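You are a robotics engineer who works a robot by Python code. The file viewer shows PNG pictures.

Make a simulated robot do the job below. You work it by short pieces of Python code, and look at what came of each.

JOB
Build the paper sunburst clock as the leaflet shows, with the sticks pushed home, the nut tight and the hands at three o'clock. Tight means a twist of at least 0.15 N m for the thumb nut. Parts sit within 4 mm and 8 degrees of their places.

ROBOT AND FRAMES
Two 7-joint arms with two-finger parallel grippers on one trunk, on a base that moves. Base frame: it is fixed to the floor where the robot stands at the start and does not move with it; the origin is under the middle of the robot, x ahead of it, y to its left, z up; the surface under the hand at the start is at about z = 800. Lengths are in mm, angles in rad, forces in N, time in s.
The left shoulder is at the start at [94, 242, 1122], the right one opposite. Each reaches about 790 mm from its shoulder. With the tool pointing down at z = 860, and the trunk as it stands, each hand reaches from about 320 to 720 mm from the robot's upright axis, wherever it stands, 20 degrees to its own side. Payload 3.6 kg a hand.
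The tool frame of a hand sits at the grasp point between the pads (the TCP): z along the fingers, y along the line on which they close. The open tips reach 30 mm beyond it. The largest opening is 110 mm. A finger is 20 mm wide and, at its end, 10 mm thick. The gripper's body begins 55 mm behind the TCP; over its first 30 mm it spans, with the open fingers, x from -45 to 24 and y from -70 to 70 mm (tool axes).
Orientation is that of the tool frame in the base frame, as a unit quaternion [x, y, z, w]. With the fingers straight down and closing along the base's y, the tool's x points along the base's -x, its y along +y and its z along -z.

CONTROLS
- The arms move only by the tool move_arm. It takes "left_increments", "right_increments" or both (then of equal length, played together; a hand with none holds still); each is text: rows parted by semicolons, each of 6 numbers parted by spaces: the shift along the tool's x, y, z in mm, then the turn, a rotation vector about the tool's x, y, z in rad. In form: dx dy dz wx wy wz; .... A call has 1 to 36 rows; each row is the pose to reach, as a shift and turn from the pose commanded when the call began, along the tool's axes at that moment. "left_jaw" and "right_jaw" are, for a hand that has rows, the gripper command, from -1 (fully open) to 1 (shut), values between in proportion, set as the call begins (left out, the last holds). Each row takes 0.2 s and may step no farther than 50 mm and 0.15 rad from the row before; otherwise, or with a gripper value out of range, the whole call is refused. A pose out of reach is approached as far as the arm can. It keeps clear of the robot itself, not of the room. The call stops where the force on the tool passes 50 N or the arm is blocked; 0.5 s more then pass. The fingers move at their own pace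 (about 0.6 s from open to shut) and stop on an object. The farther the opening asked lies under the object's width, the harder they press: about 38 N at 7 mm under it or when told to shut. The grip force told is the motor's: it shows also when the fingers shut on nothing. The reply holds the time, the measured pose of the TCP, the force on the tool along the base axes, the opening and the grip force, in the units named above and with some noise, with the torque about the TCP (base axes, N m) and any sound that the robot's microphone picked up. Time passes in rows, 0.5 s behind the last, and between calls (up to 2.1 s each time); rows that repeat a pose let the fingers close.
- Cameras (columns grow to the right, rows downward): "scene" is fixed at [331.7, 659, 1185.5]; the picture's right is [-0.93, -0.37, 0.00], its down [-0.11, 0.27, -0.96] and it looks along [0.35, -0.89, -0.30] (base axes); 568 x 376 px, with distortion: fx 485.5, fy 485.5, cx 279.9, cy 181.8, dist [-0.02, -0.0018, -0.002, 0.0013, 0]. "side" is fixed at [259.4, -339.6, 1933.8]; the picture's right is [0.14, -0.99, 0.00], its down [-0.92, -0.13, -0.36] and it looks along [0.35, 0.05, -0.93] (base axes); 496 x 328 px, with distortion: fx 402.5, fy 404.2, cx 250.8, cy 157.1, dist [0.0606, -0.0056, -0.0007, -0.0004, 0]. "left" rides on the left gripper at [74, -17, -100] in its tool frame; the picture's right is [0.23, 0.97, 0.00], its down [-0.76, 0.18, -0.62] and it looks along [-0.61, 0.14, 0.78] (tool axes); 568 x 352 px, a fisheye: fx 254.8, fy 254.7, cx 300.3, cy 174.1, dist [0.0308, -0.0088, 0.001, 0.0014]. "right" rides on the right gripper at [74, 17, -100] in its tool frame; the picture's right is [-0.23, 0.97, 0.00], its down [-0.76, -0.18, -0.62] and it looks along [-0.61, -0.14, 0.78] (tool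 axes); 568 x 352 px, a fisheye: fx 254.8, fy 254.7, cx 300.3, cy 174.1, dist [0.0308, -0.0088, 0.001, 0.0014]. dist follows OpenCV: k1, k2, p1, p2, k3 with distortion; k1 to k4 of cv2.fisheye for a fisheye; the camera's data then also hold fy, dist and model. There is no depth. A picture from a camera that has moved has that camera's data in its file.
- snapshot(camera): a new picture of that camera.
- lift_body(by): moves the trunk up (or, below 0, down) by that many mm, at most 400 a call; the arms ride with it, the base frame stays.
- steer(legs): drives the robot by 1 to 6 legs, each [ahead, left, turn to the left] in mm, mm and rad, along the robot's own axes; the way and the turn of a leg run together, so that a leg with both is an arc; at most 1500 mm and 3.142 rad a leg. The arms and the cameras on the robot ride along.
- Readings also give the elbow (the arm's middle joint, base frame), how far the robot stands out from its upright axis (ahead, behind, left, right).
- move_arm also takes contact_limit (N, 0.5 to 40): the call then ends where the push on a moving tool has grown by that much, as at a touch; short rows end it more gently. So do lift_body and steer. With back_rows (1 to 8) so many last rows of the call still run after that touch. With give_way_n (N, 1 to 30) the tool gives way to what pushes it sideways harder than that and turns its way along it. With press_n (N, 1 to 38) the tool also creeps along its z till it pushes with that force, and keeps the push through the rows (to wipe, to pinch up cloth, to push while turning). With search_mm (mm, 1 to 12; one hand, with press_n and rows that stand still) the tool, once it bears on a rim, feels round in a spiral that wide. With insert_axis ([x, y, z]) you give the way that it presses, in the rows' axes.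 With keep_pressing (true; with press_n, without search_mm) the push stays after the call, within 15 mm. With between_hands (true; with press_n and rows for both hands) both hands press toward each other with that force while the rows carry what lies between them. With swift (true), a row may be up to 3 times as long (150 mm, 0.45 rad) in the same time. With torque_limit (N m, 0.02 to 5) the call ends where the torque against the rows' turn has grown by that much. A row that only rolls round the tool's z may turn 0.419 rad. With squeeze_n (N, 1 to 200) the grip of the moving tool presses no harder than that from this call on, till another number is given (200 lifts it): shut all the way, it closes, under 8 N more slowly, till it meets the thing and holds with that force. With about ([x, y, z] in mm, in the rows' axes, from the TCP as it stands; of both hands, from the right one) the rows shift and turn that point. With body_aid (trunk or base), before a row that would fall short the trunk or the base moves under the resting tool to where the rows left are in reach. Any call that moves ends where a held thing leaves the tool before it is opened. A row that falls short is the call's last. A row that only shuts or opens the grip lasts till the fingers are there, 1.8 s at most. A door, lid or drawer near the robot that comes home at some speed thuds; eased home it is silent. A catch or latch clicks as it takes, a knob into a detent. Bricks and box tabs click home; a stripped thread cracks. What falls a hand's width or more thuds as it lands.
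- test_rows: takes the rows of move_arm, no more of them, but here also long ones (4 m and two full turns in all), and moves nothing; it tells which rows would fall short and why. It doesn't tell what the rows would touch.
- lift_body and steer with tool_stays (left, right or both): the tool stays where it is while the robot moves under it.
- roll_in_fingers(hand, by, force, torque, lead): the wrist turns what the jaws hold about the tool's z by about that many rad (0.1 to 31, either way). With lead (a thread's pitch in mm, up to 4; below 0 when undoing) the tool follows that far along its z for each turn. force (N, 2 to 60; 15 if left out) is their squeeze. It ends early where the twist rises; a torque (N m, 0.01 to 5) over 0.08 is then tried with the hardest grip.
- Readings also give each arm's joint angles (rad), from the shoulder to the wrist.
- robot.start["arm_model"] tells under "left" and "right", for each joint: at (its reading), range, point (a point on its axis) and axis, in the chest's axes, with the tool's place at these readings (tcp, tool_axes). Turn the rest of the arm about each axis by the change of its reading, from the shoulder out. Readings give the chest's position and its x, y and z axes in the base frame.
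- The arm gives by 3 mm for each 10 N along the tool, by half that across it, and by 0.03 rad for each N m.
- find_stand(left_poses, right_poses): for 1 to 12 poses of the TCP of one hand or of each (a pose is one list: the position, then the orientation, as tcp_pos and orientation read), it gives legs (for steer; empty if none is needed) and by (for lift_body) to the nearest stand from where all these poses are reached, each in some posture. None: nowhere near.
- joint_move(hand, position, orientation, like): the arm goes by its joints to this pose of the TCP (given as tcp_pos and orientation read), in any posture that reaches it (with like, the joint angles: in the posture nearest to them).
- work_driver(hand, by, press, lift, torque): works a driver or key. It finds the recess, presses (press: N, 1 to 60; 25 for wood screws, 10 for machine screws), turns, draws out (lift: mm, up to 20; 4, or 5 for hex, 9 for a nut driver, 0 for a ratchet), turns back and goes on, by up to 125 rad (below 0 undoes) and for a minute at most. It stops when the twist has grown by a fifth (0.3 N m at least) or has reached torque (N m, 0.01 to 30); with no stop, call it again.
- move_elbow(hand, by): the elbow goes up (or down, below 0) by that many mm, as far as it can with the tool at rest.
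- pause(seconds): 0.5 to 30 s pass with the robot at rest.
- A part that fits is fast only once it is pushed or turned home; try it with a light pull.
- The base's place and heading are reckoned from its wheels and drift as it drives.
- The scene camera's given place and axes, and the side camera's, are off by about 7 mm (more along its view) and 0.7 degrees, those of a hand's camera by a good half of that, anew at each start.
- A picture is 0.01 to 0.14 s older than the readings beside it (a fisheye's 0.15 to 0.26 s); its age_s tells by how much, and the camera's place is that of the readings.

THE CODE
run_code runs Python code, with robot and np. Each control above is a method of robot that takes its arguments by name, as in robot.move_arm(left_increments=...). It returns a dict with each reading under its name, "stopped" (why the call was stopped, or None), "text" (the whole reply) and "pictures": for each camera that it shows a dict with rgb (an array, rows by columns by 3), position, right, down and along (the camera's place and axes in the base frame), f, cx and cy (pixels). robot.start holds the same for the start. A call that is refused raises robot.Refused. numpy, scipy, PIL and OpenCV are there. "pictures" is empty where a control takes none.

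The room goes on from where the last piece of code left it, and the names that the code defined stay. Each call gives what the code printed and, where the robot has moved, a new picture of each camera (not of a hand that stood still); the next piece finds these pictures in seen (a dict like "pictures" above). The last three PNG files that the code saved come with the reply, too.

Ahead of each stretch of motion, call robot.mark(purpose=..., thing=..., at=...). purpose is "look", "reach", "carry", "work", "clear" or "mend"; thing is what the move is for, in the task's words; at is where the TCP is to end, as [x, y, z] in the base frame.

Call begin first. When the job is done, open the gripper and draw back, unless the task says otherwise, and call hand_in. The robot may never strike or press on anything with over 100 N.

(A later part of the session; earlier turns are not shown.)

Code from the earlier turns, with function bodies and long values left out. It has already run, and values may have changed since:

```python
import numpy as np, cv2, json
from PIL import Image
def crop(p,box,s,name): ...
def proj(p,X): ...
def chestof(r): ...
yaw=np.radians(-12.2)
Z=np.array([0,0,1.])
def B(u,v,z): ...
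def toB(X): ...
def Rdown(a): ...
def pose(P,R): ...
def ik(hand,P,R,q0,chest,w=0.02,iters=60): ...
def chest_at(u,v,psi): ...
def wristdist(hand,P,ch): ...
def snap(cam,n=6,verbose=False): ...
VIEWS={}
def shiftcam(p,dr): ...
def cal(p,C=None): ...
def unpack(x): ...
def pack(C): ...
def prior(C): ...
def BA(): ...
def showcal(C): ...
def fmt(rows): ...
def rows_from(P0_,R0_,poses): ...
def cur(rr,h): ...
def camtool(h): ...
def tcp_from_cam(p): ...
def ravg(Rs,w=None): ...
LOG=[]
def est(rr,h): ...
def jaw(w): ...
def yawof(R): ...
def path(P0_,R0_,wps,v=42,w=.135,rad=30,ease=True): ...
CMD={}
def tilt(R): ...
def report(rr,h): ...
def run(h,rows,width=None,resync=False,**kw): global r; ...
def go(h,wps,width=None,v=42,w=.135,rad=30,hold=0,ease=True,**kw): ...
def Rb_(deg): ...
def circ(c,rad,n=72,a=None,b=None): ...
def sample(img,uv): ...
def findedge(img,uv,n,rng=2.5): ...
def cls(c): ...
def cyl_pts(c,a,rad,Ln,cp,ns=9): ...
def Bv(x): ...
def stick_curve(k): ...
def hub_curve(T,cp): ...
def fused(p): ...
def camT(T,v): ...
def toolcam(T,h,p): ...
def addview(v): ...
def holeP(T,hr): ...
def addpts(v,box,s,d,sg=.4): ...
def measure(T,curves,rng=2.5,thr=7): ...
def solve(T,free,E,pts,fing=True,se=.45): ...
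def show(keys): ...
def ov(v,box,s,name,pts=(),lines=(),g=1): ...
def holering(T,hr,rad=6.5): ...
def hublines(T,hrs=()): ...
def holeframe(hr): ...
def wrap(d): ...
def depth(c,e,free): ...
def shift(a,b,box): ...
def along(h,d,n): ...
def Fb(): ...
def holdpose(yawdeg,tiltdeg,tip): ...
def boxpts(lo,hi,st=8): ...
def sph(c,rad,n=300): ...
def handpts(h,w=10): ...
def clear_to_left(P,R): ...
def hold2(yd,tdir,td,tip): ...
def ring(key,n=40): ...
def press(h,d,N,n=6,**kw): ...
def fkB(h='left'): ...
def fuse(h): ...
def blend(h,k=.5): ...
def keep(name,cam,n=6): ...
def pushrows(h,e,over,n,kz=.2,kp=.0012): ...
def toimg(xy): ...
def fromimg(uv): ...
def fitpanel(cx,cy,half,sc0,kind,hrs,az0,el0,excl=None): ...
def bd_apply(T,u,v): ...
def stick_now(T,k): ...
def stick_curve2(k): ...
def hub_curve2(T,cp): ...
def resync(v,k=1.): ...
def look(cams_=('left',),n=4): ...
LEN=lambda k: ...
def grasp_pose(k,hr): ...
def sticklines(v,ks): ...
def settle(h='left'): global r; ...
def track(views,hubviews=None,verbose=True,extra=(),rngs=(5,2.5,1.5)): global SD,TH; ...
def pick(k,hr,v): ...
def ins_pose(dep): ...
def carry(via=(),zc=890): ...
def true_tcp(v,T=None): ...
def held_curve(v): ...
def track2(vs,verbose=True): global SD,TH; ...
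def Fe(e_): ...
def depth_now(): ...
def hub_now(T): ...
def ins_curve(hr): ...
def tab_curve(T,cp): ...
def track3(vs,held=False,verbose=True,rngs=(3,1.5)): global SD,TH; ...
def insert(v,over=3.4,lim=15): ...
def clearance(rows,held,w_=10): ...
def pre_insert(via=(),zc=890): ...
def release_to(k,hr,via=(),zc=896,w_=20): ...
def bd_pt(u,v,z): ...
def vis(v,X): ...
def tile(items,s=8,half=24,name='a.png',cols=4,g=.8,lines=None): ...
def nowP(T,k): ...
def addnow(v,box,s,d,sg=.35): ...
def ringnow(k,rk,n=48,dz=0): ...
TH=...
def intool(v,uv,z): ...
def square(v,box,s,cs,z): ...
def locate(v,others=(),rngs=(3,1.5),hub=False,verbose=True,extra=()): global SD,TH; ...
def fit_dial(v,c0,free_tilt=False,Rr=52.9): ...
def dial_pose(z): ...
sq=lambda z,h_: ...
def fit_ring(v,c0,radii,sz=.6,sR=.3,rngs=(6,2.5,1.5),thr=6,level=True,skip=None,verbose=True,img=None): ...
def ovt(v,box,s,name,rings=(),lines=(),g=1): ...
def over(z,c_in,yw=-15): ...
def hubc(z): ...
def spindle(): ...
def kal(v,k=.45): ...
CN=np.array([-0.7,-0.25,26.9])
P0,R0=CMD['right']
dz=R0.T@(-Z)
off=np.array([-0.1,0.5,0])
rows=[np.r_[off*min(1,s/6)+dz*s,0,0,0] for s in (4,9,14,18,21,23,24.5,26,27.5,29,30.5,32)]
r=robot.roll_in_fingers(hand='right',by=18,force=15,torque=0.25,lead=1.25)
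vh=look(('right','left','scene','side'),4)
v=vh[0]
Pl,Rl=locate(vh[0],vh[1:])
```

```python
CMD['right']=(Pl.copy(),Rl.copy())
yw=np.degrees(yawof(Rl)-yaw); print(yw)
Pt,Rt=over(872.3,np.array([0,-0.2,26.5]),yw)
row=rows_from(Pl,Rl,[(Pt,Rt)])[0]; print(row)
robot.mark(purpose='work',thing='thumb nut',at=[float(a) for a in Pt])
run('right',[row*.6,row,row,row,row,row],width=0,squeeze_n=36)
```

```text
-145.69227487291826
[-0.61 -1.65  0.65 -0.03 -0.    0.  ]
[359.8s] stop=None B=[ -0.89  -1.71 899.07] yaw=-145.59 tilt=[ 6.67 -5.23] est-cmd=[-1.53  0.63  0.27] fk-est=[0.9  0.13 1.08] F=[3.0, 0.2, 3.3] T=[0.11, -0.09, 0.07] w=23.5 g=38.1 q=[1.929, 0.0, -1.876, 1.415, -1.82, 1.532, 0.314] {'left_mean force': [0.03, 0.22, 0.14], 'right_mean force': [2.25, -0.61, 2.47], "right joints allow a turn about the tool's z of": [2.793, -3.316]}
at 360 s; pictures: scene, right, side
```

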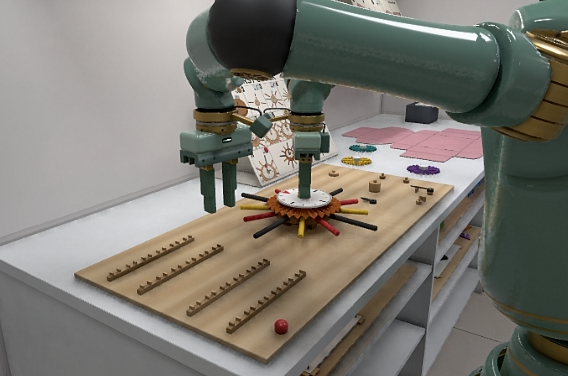

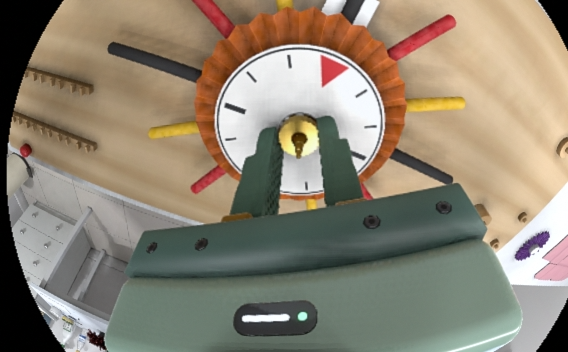

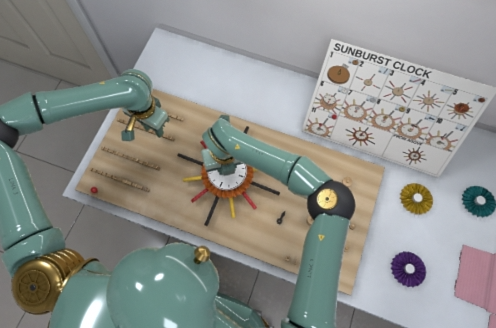

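```python
P0,R0=CMD['right']
sh=R0.T@np.array([0.4,-0.1,0])
rows=[np.r_[sh*min(1,(i+1)/2)+np.array([0,0,0.07*(i+1)/6.283*1.0]),0,0,0.07*(i+1)] for i in range(36)]
run('right',rows,torque_limit=0.2)
print(r['text'][r['text'].find('right_tcp'):])
```

```text
[360.8s] stop=stopped in row 3 (right hand): the torque grew by the amount asked; the commanded pose is now the measured one B=[ -1.16  -1.93 899.08] yaw=-151.29 tilt=[6.86 0.09] est-cmd=[0. 0. 0.] fk-est=[ 0.12 -0.31 -0.43] F=[0.3, 1.0, -0.2] T=[0.07, -0.03, -0.12] w=23.5 g=37.7 q=[1.923, 0.002, -1.873, 1.414, -1.822, 1.539, 0.408] {"right joints allow a turn about the tool's z of": [2.967, -3.316], 'stopped in row 3 (right hand)': 'the torque grew by the amount asked; the commanded pose is now the measured one'}
right_tcp_pos: [620.4, -225.2, 898.4]
right_orientation: [0.99, 0.143, 0.001, -0.003]
right_force: [0.3, 1.0, -0.2]
right_wrist_torque: [0.07, -0.03, -0.12]
right_grip_width: 23.5
right_grasp_force: 37.7
right_joint angles: [1.923, 0.002, -1.873, 1.414, -1.822, 1.539, 0.408]
right_elbow: [476.7, -467.5, 1160.6]
right joints allow a turn about the tool's z of: [2.967, -3.316]
trunk travel left (down, up): [-241.0, 522.0]
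robot x, y, heading: [129.8, -175.9, -0.214]
stands out: [587.0, 306.0, 542.0, 301.0]
chest position: [203.4, -190.3, 1127.8]
chest axes: [[0.9562, -0.2075, -0.2064], [0.212, 0.9773, -0.0003], [0.2018, -0.0435, 0.9785]]
stopped in row 3 (right hand): the torque grew by the amount asked; the commanded pose is now the measured one
at 361 s; pictures: scene, right, side
```

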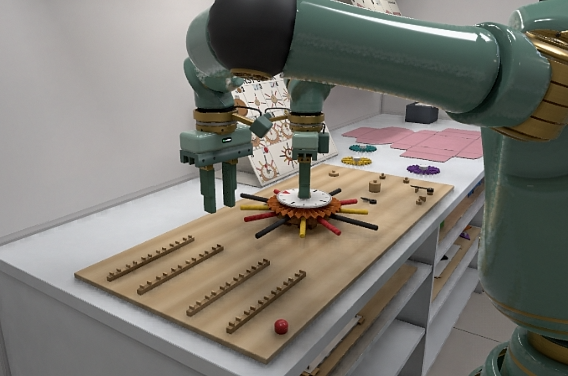

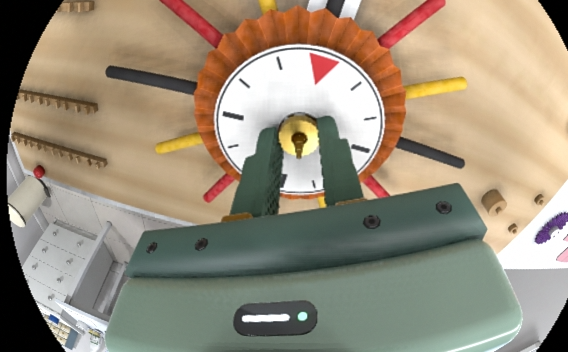

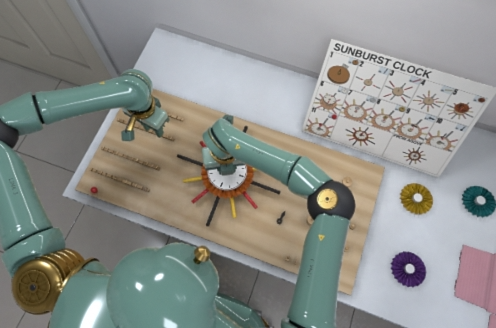

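```python
rows=[np.r_[0,0,0,0,0,a] for a in (.005,.010,.015,.02,.02,.02)]
run('right',rows,torque_limit=0.5)
print([k for k in r.keys() if 'sound' in k.lower() or 'heard' in k.lower()])
```

```text
[362.1s] stop=None B=[ -0.38  -1.98 898.58] yaw=-151.53 tilt=[6.22 3.92] est-cmd=[ 0.76 -0.22 -0.51] fk-est=[0.67 0.07 0.35] F=[-0.7, 0.0, -0.7] T=[0.02, 0.08, 0.0] w=23.5 g=37.8 q=[1.922, -0.002, -1.873, 1.403, -1.819, 1.543, 0.405] {'left_mean force': [-0.03, 0.11, 0.06], 'right_mean force': [-0.53, -0.54, -0.38], "right joints allow a turn about the tool's z of": [2.967, -3.316]}
[]
at 362 s; pictures: scene, side
```

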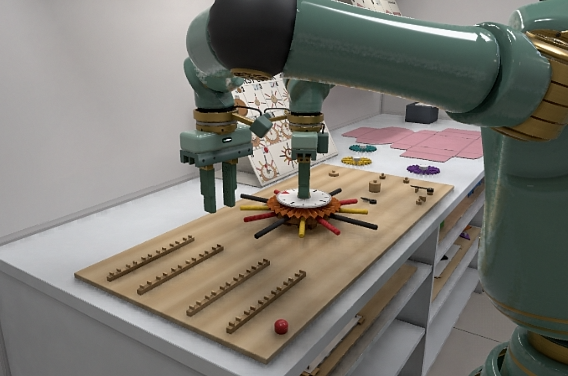

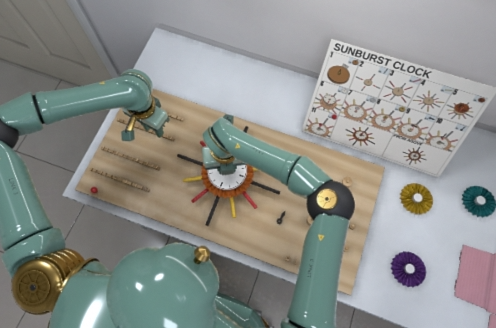

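```python
rows=[np.r_[0,0,0,0,0,a] for a in (.007,.014,.021,.028,.035,.035,.035)]
run('right',rows,torque_limit=0.45)
```

```text
[364.0s] stop=None B=[ -0.52  -2.01 898.58] yaw=-153.60 tilt=[7.72 0.88] est-cmd=[ 0.62 -0.22 -0.51] fk-est=[ 1.03 -0.74  0.75] F=[1.9, 0.8, 0.4] T=[0.01, -0.08, 0.2] w=23.6 g=37.9 q=[1.922, 0.002, -1.871, 1.408, -1.824, 1.543, 0.445] {'left_mean force': [-0.3, 0.32, 0.11], 'right_mean force': [1.35, 0.58, 0.01], "right joints allow a turn about the tool's z of": [2.618, -3.491]}
at 364 s; pictures: scene, side
```

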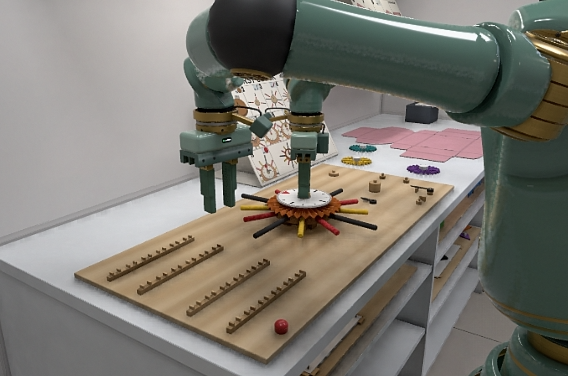

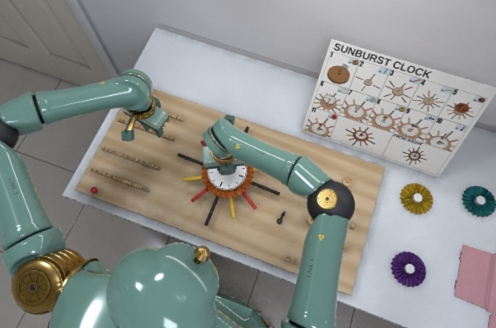

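```python
rows=[np.r_[0,0,0,0,0,a] for a in (.006,.012,.018,.018,.018)]
run('right',rows,torque_limit=0.25)
vh=look(('right','left','scene','side'),4); v=vh[0]
Pl,Rl=locate(vh[0],vh[1:])
cd,nd,ad=fit_dial(v,Rl.T@(hubc(863.8)-Pl))
d12=Rl@np.array([np.cos(ad),np.sin(ad),0]); print('dial 12 dir, deg in board frame',np.degrees(np.arctan2(d12[1],d12[0])-yaw))
ov(v,(260,100,340,180),11,'a.png',lines=spindle()+[circ(hubc(872.3),12.5)])
crop(VIEWS[vh[3]],(255,160,345,290),7,'b.png')
```

```text
[365.5s] stop=None B=[ -0.69  -2.11 899.  ] yaw=-154.70 tilt=[ 2.55 -2.16] est-cmd=[ 0.43 -0.27 -0.08] fk-est=[ 0.71 -0.1   0.35] F=[2.6, -1.8, 0.2] T=[0.01, -0.07, 0.15] w=23.5 g=38.1 q=[1.923, 0.0, -1.871, 1.412, -1.829, 1.543, 0.469] {'left_mean force': [-0.07, -0.1, -0.5], 'right_mean force': [1.64, -1.34, -0.03], "right joints allow a turn about the tool's z of": [2.618, -3.491]}
hub 0.51 -2.31 -26.9 N [ 0.87 -0.68 -1.07] +- [0.25 0.24 0.25] tcp [  1.08  -2.48 899.37] yaw -154.67 tilt [ 4.96 -5.  ] n 130
dial in tool [-0.78 -0.52 35.62] tilt vs level [-2.68 -0.22] n 86 rms 0.08060699807202866 12 at 27.44 (marks +0.07)
dial 12 dir, deg in board frame -2.1096181865348593
at 366 s; pictures: scene, side, a.png, b.png
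```

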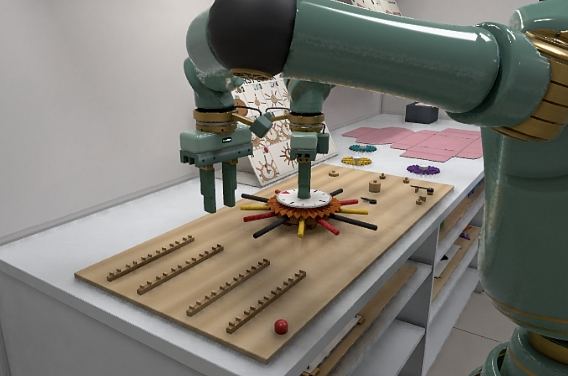

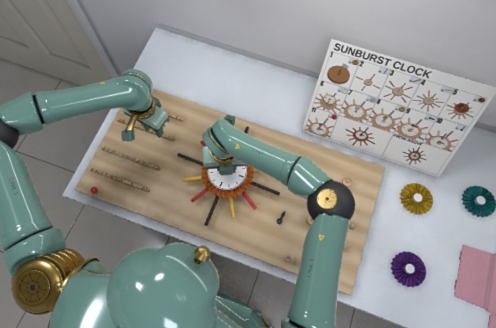

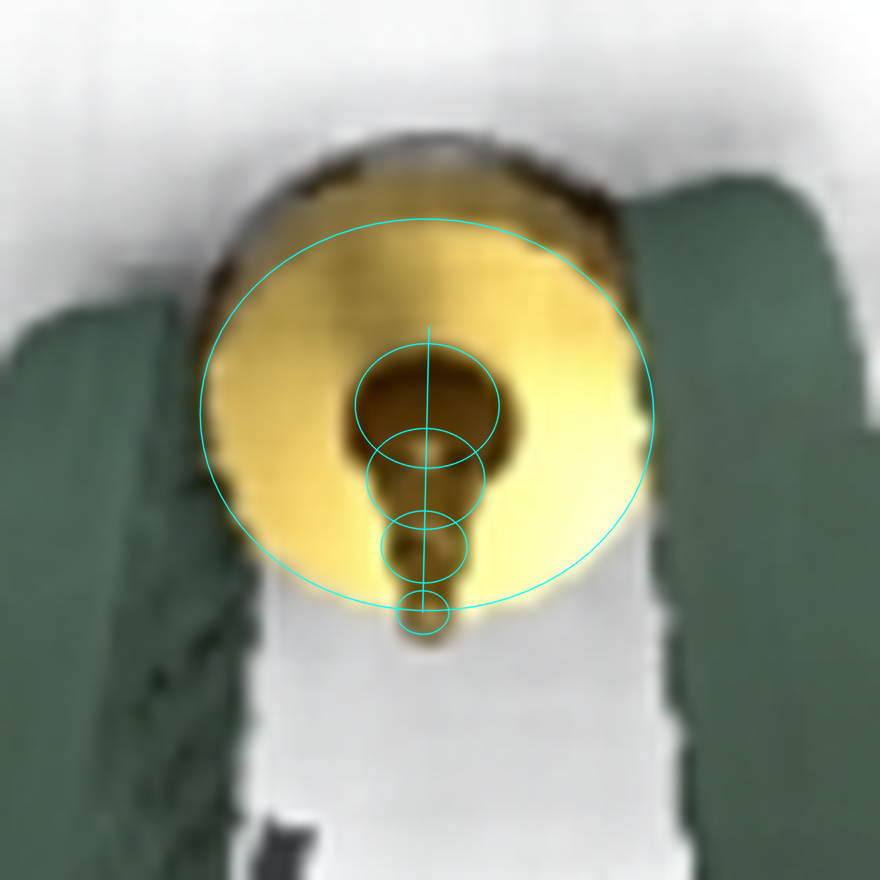

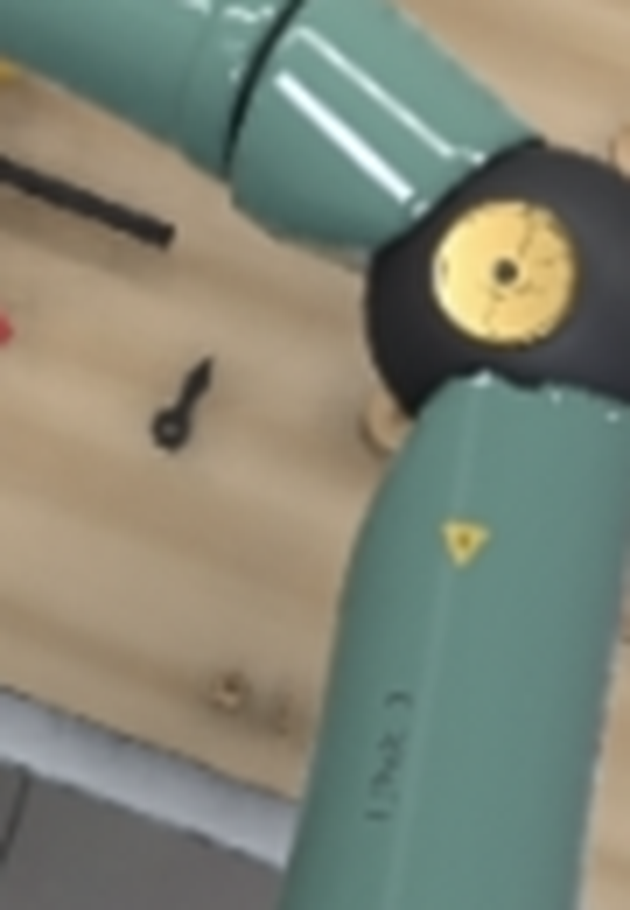

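```python
P0,R0=CMD['right']
sh=R0.T@np.array([0.25,-0.2,0])
rows=[np.r_[sh*min(1,(i+1)/3),0,0,0.03*(i+1)] for i in range(14)]; rows+=[rows[-1]]*2
run('right',rows,torque_limit=0.14)
```

```text
[366.3s] stop=stopped in row 2 (right hand): the torque grew by the amount asked; the commanded pose is now the measured one B=[ -1.53  -2.48 898.83] yaw=-155.10 tilt=[ 5.84 -3.93] est-cmd=[0. 0. 0.] fk-est=[1.59 0.19 0.68] F=[1.1, 0.9, -1.0] T=[0.08, -0.01, -0.05] w=23.5 g=38.2 q=[1.922, 0.003, -1.869, 1.415, -1.831, 1.541, 0.478] {"right joints allow a turn about the tool's z of": [2.618, -3.491], 'stopped in row 2 (right hand)': 'the torque grew by the amount asked; the commanded pose is now the measured one'}
at 366 s; pictures: scene, side
```

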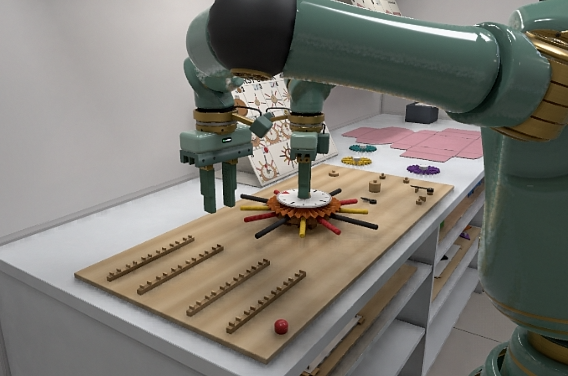

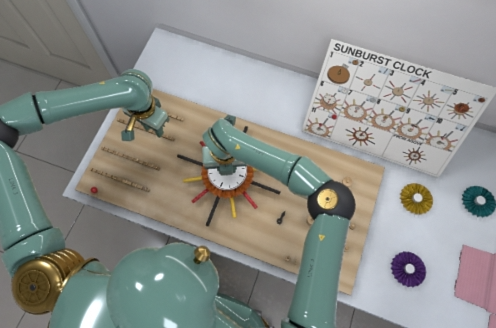

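```python
vb=look(('right',),6)
rows=[np.r_[0,0,0,0,0,0.02*(i+1)] for i in range(25)]
run('right',rows,torque_limit=0.32)
```

```text
[367.4s] stop=stopped in row 4 (right hand): the torque grew by the amount asked; the commanded pose is now the measured one B=[ -0.87  -1.32 898.6 ] yaw=-157.05 tilt=[3.86 1.81] est-cmd=[0. 0. 0.] fk-est=[ 1.11 -1.18  0.7 ] F=[-0.7, -0.3, -0.2] T=[0.0, 0.03, 0.01] w=23.5 g=38.1 q=[1.92, 0.0, -1.869, 1.405, -1.827, 1.548, 0.501] {"right joints allow a turn about the tool's z of": [2.618, -3.491], 'stopped in row 4 (right hand)': 'the torque grew by the amount asked; the commanded pose is now the measured one'}
at 367 s; pictures: scene, side
```

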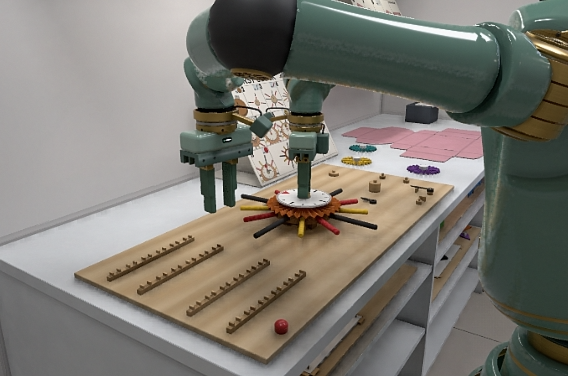

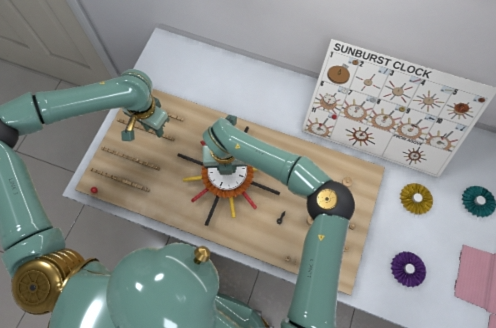

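```python
vb2=look(('right',),8)
print(len(LOG))
items=[]
for e in LOG[-8:]:
    rr=e[1]
    if 'right' in rr.get('pictures',{}): items.append((rr['time_s'],rr['pictures']['right']['rgb'],np.degrees(yawof(e[3])-yaw)))
items+= [(365.5,VIEWS[vh[0]]['rgb'],-154.7),(366.3,VIEWS[vb[0]]['rgb'],-155.1),(367.4,VIEWS[vb2[0]]['rgb'],-157.05)]
tc=toolcam(TH,'right',VIEWS[vb2[0]])
tiles=[]
for t_,im,yw_ in items:
    print(t_,yw_)
    ph=np.radians(np.arange(0,360,.5)); rad=np.arange(9.5,16,.1)
    c=np.array([-0.7,-0.3,27.0])
    pts=c+np.stack([rad[:,None]*np.cos(ph)[None],rad[:,None]*np.sin(ph)[None],0*rad[:,None]*ph[None]],-1)
    uv=proj(tc,pts.reshape(-1,3)).reshape(len(rad),len(ph),2).astype(np.float32)
    tiles.append(cv2.remap(np.asarray(im),uv[...,0],uv[...,1],cv2.INTER_CUBIC))
Image.fromarray(cv2.resize(np.vstack(tiles),None,fx=1.7,fy=2,interpolation=cv2.INTER_CUBIC)).save('a.png')
```

```text
173
365.5 -154.7
366.3 -155.1
367.4 -157.05
at 367 s; pictures: a.png
```

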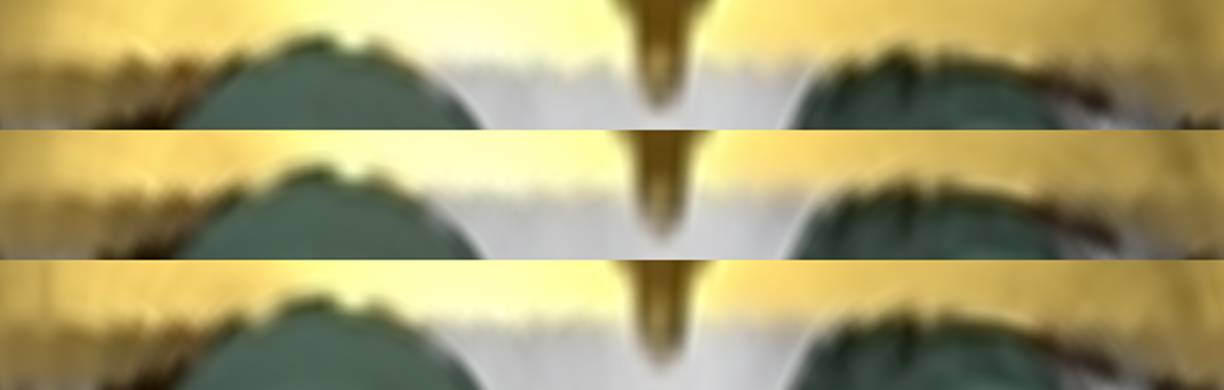

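```python
for t_,im,yw_ in items:
    im=np.asarray(im).astype(np.float32)
    ph=np.radians(np.r_[np.arange(138,183,.5),np.arange(208,228,.5)]); rad=np.arange(11,14.5,.05)
    c=np.array([-0.7,-0.3,27.0])
    pts=c+np.stack([rad[:,None]*np.cos(ph)[None],rad[:,None]*np.sin(ph)[None],0*rad[:,None]*ph[None]],-1)
    uv=proj(tc,pts.reshape(-1,3)).reshape(len(rad),len(ph),2).astype(np.float32)
    s=cv2.remap(im,uv[...,0],uv[...,1],cv2.INTER_CUBIC)
    y=(s[...,2]-s[:3,:,2].mean(0))/(s[-3:,:,2].mean(0)-s[:3,:,2].mean(0)); e=rad[-1]-y.sum(0)*.05
    out=[]
    for N in (20,24,28,30,32,36):
        A=np.c_[np.ones_like(ph),ph,ph**2,np.cos(N*ph),np.sin(N*ph)]; k=np.linalg.lstsq(A,e,rcond=None)[0]
        out.append((N,round(float(np.hypot(k[3],k[4])),3),round(float(np.degrees(np.arctan2(k[4],k[3]))/N),2)))
    print(yw_,out)
```

```text
-154.7 [(20, 1.658, -8.83), (24, 1.08, 3.59), (28, 0.873, -0.52), (30, 1.022, -2.13), (32, 1.108, -3.28), (36, 1.215, 4.35)]
-155.1 [(20, 0.29, 7.29), (24, 0.264, -2.57), (28, 0.64, -6.16), (30, 0.574, 4.28), (32, 0.672, 2.23), (36, 0.581, -1.69)]
-157.05 [(20, 0.299, -4.11), (24, 0.289, 6.35), (28, 0.157, 1.71), (30, 0.095, -0.44), (32, 0.039, -1.5), (36, 0.073, -1.41)]
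at 367 s; pictures: none, as the robot has not moved
```

```python
rows=[np.r_[0,0,0,0,0,0.012*(i+1)] for i in range(15)]; rows+=[rows[-1]]*2
run('right',rows,torque_limit=0.42)
print(r['text'][-300:])
```

```text
[372.5s] stop=None B=[ -0.93  -0.9  898.68] yaw=-166.64 tilt=[0.38 0.32] est-cmd=[0.03 0.43 0.08] fk-est=[ 1.52 -1.28  0.84] F=[-1.0, 0.6, 0.1] T=[-0.02, 0.03, 0.21] w=23.5 g=38.6 q=[1.915, -0.002, -1.862, 1.401, -1.84, 1.56, 0.667] {'left_mean force': [0.4, -0.01, -0.31], 'right_mean force': [-0.94, 0.02, -0.33], "right joints allow a turn about the tool's z of": [2.443, -3.665]}
 the tool's z of: [2.443, -3.665]
trunk travel left (down, up): [-241.0, 522.0]
robot x, y, heading: [129.8, -175.9, -0.214]
stands out: [592.0, 306.0, 542.0, 301.0]
chest position: [203.2, -190.4, 1127.9]
chest axes: [[0.9562, -0.2075, -0.2062], [0.2121, 0.9773, -0.0002], [0.2016, -0.0436, 0.9785]]
at 373 s; pictures: scene, right, side
```

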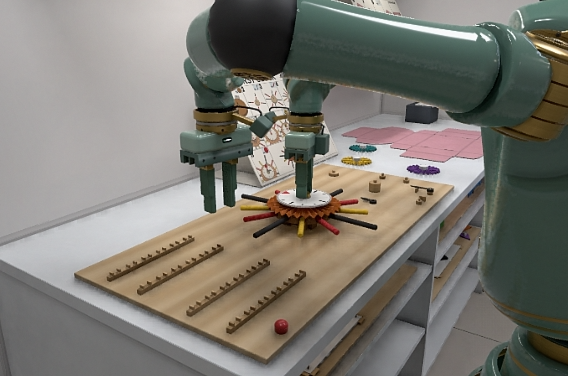

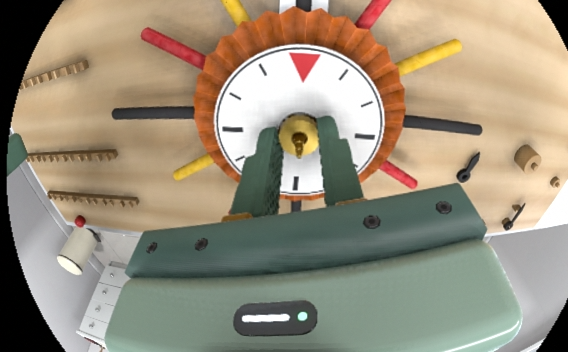

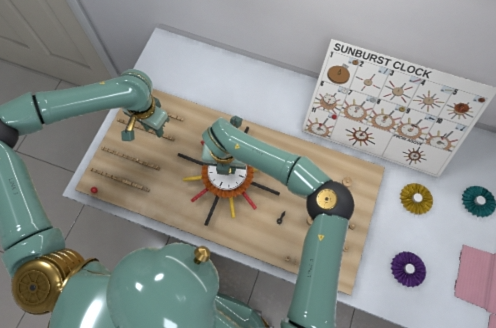

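```python
rows=[np.r_[0,0,0,0,0,0.021*(i+1)] for i in range(20)]; rows+=[rows[-1]]*2
run('right',rows,torque_limit=0.3)
vh=look(('right','left','scene','side'),4); v=vh[0]
Pl,Rl=locate(vh[0],vh[1:])
cd,nd,ad=fit_dial(v,Rl.T@(hubc(863.8)-Pl))
d12=Rl@np.array([np.cos(ad),np.sin(ad),0]); print('dial 12 dir, deg in board frame',np.degrees(np.arctan2(d12[1],d12[0])-yaw))
ov(v,(260,100,340,180),11,'a.png',lines=spindle()+[circ(hubc(872.3),12.5)])
```

```text
[377.4s] stop=None B=[ -0.8   -1.27 898.78] yaw=169.18 tilt=[4.66 5.81] est-cmd=[0.08 0.03 0.17] fk-est=[ 0.86 -1.    0.07] F=[-1.3, -1.1, 0.2] T=[-0.09, 0.04, 0.24] w=23.0 g=38.3 q=[1.895, 0.005, -1.838, 1.401, -1.869, 1.585, 1.079] {'left_mean force': [-0.19, 0.0, -0.02], 'right_mean force': [-0.68, 0.03, 0.02], "right joints allow a turn about the tool's z of": [2.269, -4.014]}
hub 0.61 -2.24 -27.4 N [ 1.03 -1.41 -1.69] +- [0.26 0.25 0.22] tcp [  1.17  -3.24 899.22] yaw 169.27 tilt [6.52 3.8 ] n 127
dial in tool [-0.67 -0.3  35.65] tilt vs level [-0.86  2.74] n 86 rms 0.081992252585426 12 at -7.45 (marks +0.05)
dial 12 dir, deg in board frame -3.2854969903677476
at 377 s; pictures: scene, right, side, a.png
```

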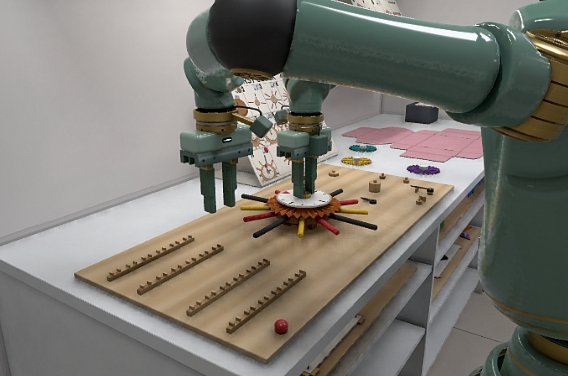

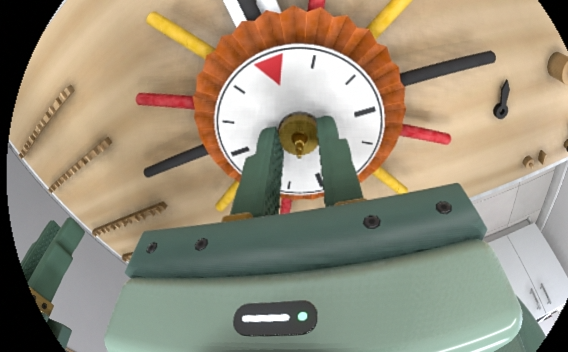

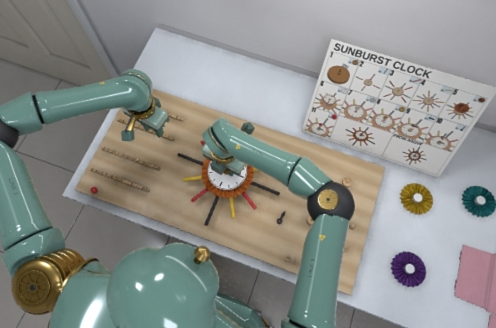

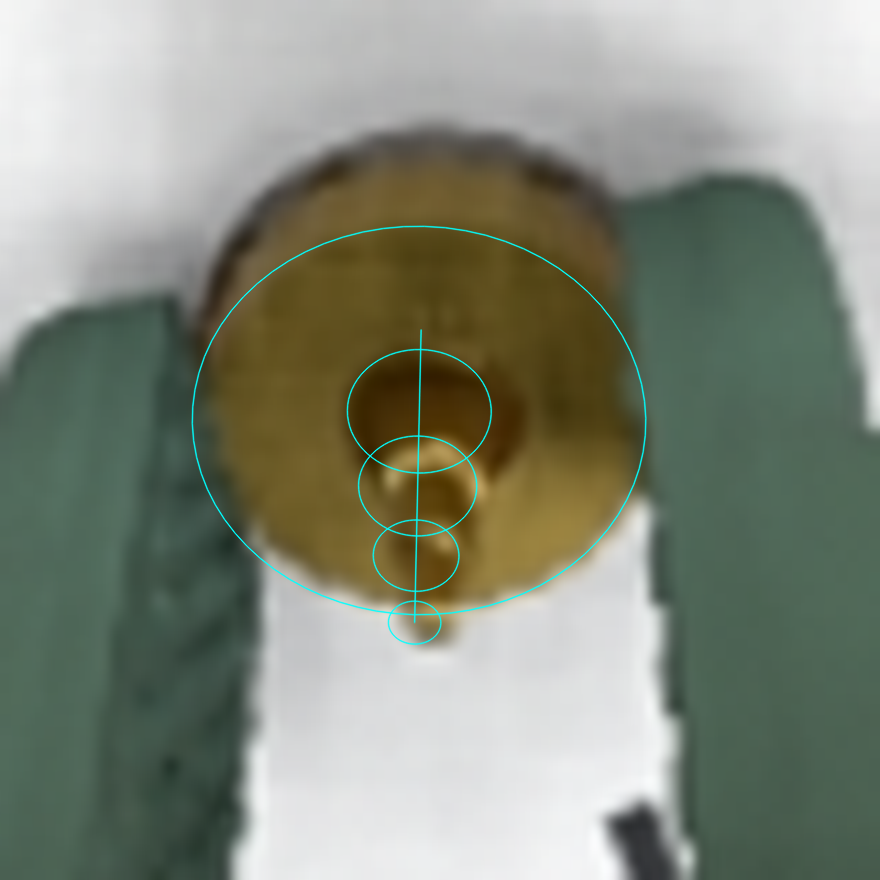

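```python
for k in ('hour','hourtip','minhub','mintip','cap'): print(k,toB(nowP(TH,k)))
HH=nowP(TH,'hour'); HT=nowP(TH,'hourtip')
ov(vh[0],(470,65,550,185),7,'a.png',pts=[HH,HT,nowP(TH,'minhub'),nowP(TH,'mintip')])
ov(vh[2],(345,170,445,215),11,'b.png',pts=[HH,HT,nowP(TH,'minhub'),nowP(TH,'mintip')])
CMD['right']=(0.5*(CMD['right'][0]+Pl),ravg([CMD['right'][1],Rl],[.5,.5]))
P0,R0=CMD['right']
hb=toB(HH); ht=toB(HT); ah=np.degrees(np.arctan2(ht[1]-hb[1],ht[0]-hb[0])); print(ah)
tgt=B(hb[0],hb[1],853); Rt=Rb_(ah+180)
wps=[(P0+np.array([0,0,42.]),R0),(tgt+np.array([0,0,72.]),Rt),(tgt,Rt)]
rows=path(P0,R0,wps,40,.135,40,True)
print(np.round([toB(P0+R0@q[:3]) for q in rows],0).tolist())
print(robot.test_rows(right_increments=fmt(rows))['text'][:300])
```

```text
hour [ -73.26 -185.25  815.11]
hourtip [ -39.81 -191.66  814.96]
minhub [-161.55 -318.64  821.94]
mintip [-113.46 -319.06  822.38]
cap [-169.7   340.84  816.29]
-10.851385200786455
[[0.0, -2.0, 918.0], [-10.0, -27.0, 938.0], [-24.0, -62.0, 936.0], [-38.0, -97.0, 933.0], [-52.0, -132.0, 930.0], [-66.0, -166.0, 924.0], [-73.0, -185.0, 894.0], [-73.0, -185.0, 867.0], [-73.0, -185.0, 853.0]]
every row is in reach
at 377 s; pictures: scene, side, a.png, b.png
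```

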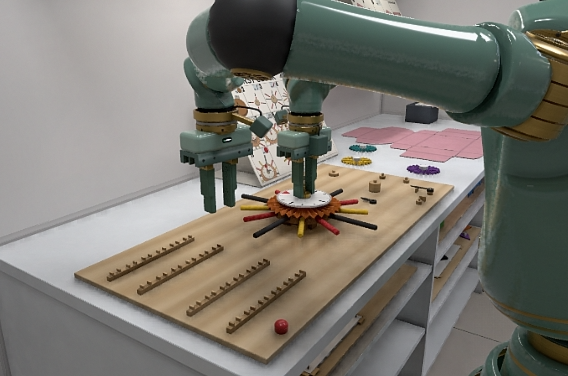

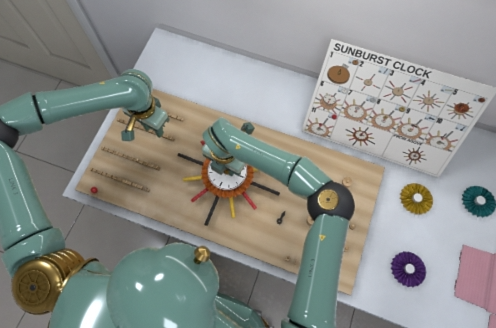

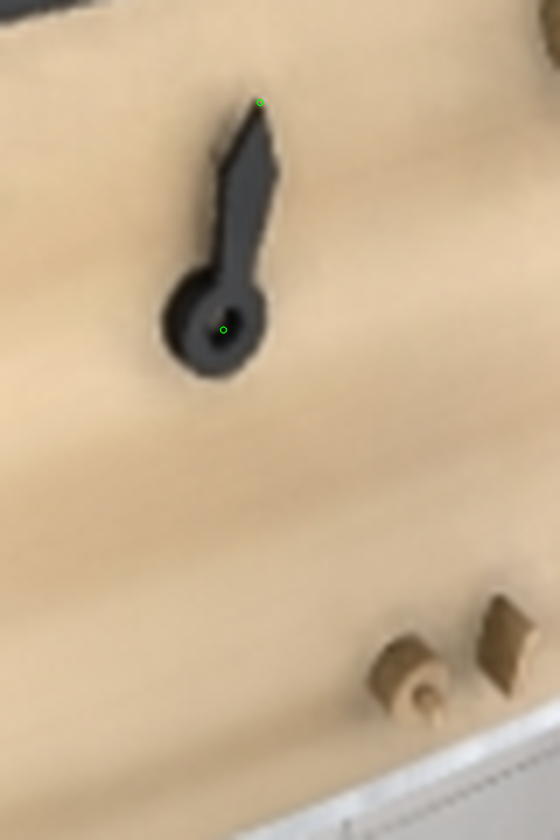

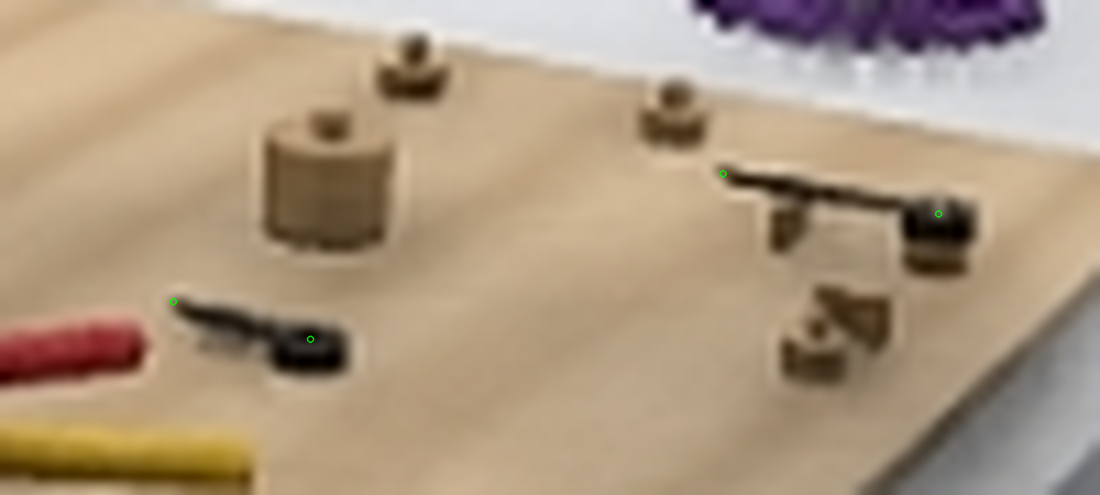

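```python
robot.mark(purpose='clear',thing='thumb nut',at=[float(a) for a in P0+np.array([0,0,35.])])
run('right',[np.zeros(6)],width=32)
wps=[(P0+np.array([0,0,46.]),R0),(tgt+np.array([0,0,70.]),Rt),(tgt,Rt)]
rows=path(P0,R0,wps,36,.135,22,True); print(np.round([toB(P0+R0@q[:3]) for q in rows],0).tolist())
robot.mark(purpose='reach',thing='hour hand',at=[float(a) for a in B(hb[0],hb[1],842)])
go('right',wps,width=30,v=36,rad=22,hold=2)
vn=look(('right','left','scene','side'),4); v=vn[0]; Pw,Rw=true_tcp(v); print(toB(Pw))
x=fit_ring(v,Rw.T@(HH-Pw),[8,3.1],sz=.3,sR=.8)
print(toB(Pw+Rw@x[:3]))
ovt(v,(255,50,355,160),8,'a.png',rings=[(x[:3],x[3]),(x[:3],x[4])])
crop(VIEWS[vn[1]],(25,60,105,130),11,'b.png')
crop(VIEWS[vn[2]],(275,165,335,215),16,'c.png')
```

```text
[378.2s] stop=None B=[ -0.7   -0.98 898.99] yaw=168.65 tilt=[ 8.92 -3.65] est-cmd=[-0.56  1.45  0.08] fk-est=[ 0.69 -0.49  0.31] F=[-0.7, -0.6, 0.1] T=[0.01, 0.03, 0.02] w=32.0 g=0.0 q=[1.894, 0.009, -1.834, 1.41, -1.876, 1.578, 1.098] {'left_mean force': [-0.32, -0.03, 0.13], 'right_mean force': [0.05, -0.06, -0.25], "right joints allow a turn about the tool's z of": [2.269, -4.014]}
[[0.0, -2.0, 916.0], [-6.0, -16.0, 943.0], [-18.0, -49.0, 939.0], [-31.0, -81.0, 936.0], [-44.0, -113.0, 932.0], [-57.0, -145.0, 928.0], [-70.0, -176.0, 922.0], [-73.0, -185.0, 890.0], [-73.0, -185.0, 865.0], [-73.0, -185.0, 853.0]]
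[381.1s] stop=None B=[ -76.   -184.17  852.98] yaw=169.16 tilt=[0.33 0.23] est-cmd=[-2.45  1.64 -0.02] fk-est=[ 1.33 -0.26 -0.32] F=[-0.2, -0.2, 0.2] T=[0.02, -0.02, -0.01] w=30.4 g=0.0 q=[1.876, 0.602, -1.965, 2.096, -2.098, 1.468, 1.262] {'left_mean force': [-0.05, 0.01, 0.03], 'right_mean force': [-0.02, 0.1, 0.0], "right joints allow a turn about the tool's z of": [2.269, -4.363]}
[ -75.55 -184.16  852.87]
ring in tool [ 0.83  0.63 37.76] radii [8.65 2.29] n [44, 48] med 1.22
[ -74.84 -184.93  815.11]
at 381 s; pictures: scene, right, side, a.png, b.png, c.png
```

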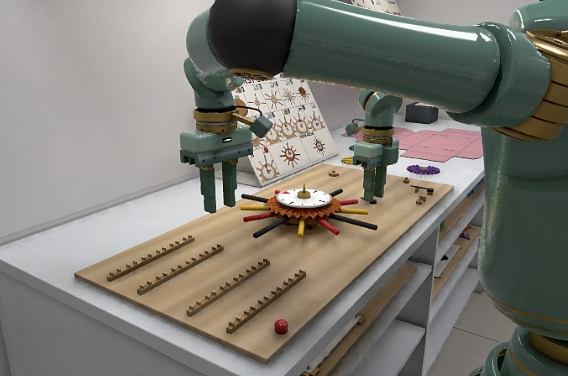

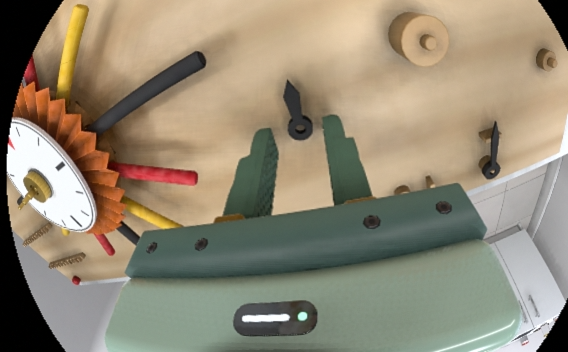

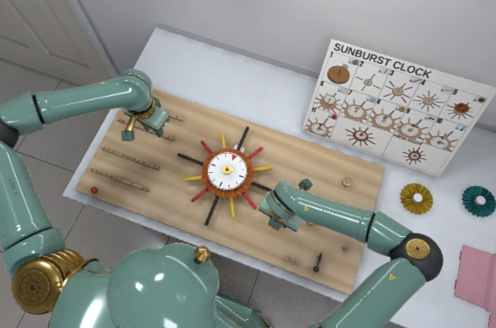

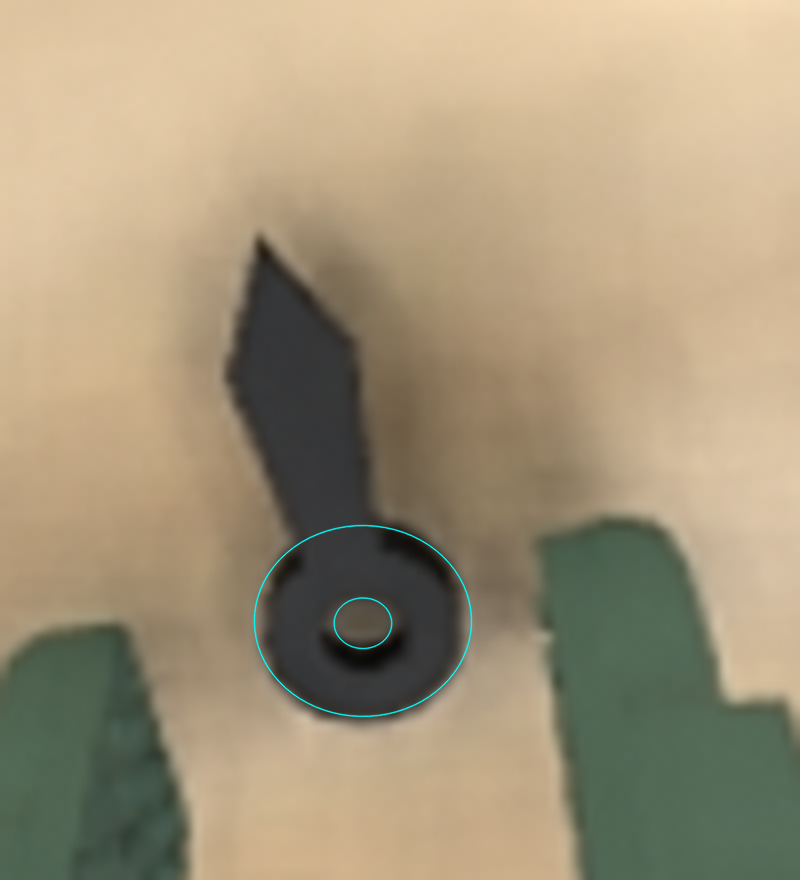

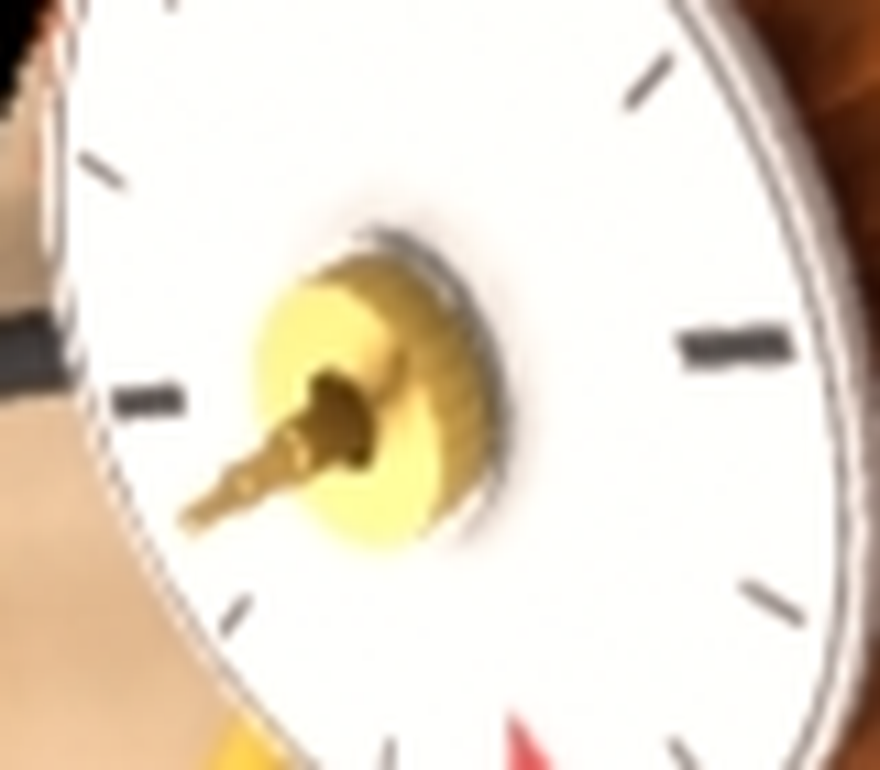

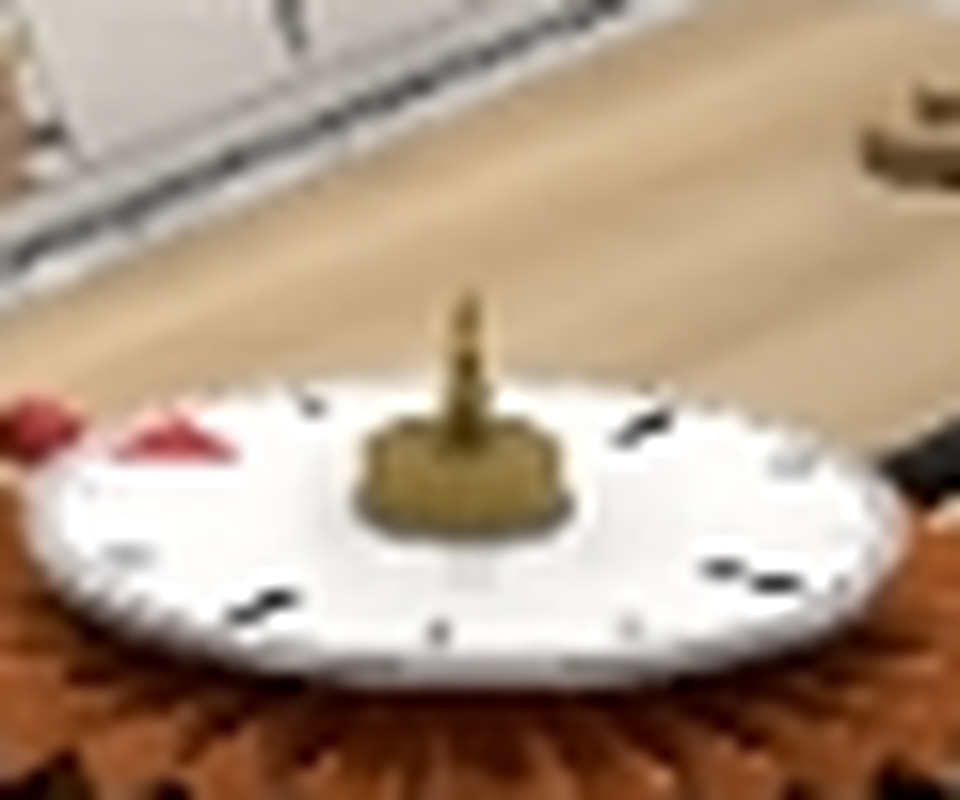

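```python
uvc=np.array([255+(363+.5)/8-.5,50+(634+.5)/8-.5]); uvt=np.array([255+(260+.5)/8-.5,50+(232+.5)/8-.5])
for z in (37,37.8,38.6):
    c=intool(v,uvc,z); t=intool(v,uvt,z); print(z,c,t,np.degrees(np.arctan2(t[1]-c[1],t[0]-c[0])),np.linalg.norm(t-c))
Pl,Rl=locate(vn[0],vn[1:])
c=intool(v,uvc,Pl[2]-815.1); print(c,toB(Pl+Rl@c))
ovt(v,(275,105,325,150),16,'a.png',rings=[(c,8),(c,3.25),(c+[0,0,4.6],8),(c+[0,0,4.6],3.25)],g=.6)
```

```text
37 [ 0.24  0.54 37.  ] [34.32  0.61 37.  ] 0.11081565661809362 34.0826897610564
37.8 [-0.18  0.45 37.8 ] [34.09  0.52 37.8 ] 0.11081565661809063 34.272770255979495
38.6 [-0.61  0.35 38.6 ] [33.86  0.42 38.6 ] 0.11081565661809364 34.46285075090257
hub 0.69 -2.25 -25.7 N [-0.73 -2.77 -1.05] +- [0.34 0.25 0.33] tcp [ -72.44 -184.26  851.93] yaw 168.94 tilt [ 1.33 -1.79] n 98
[ 0.33  0.56 36.83] [ -72.17 -184.81  815.1 ]
at 381 s; pictures: a.png
```

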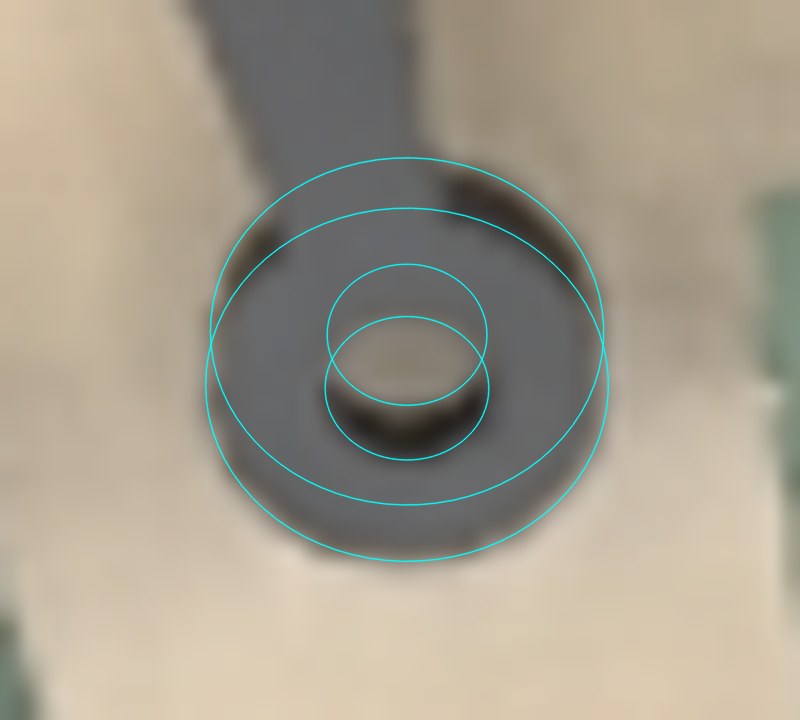

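```python
rows=[np.r_[0.1*min(1,s/4),0.5*min(1,s/4),s,0,0,0] for s in (3.5,6.5,8.5,9.6,10.4)]
run('right',rows,width=24,contact_limit=2)
vg=look(('right',),4); v=vg[0]; Pw,Rw=true_tcp(v); print(toB(Pw))
Pl,Rl=locate(vg[0],vn[1:])
ovt(v,(265,100,335,160),12,'a.png',rings=[([0,0,26.8],8),([0,0,26.8],3.25)],g=.6)
crop(r['pictures']['scene'],(350,175,400,215),16,'b.png')
```

```text
[382.2s] stop=None B=[ -74.89 -184.85  843.05] yaw=169.15 tilt=[0.63 0.43] est-cmd=[-1.4   1.24  0.45] fk-est=[ 0.46 -0.11  0.12] F=[-0.9, -0.8, -0.7] T=[0.03, 0.0, -0.01] w=24.1 g=0.0 q=[1.855, 0.6, -1.974, 2.086, -2.115, 1.454, 1.264] {"right joints allow a turn about the tool's z of": [2.269, -4.363]}
[ -74.73 -184.85  843.1 ]
hub 0.66 -2.25 -26.3 N [-0.51 -1.93 -1.43] +- [0.31 0.25 0.29] tcp [ -72.16 -185.31  842.92] yaw 169.22 tilt [ 1.27 -1.92] n 94
Traceback (most recent call last):
  File "code112", line 7, in <module>
    crop(r['pictures']['scene'],(350,175,400,215),16,'b.png')
         ~~~~~~~~~~~~~^^^^^^^^^
KeyError: 'scene'
at 382 s; pictures: scene, right, side, a.png
```

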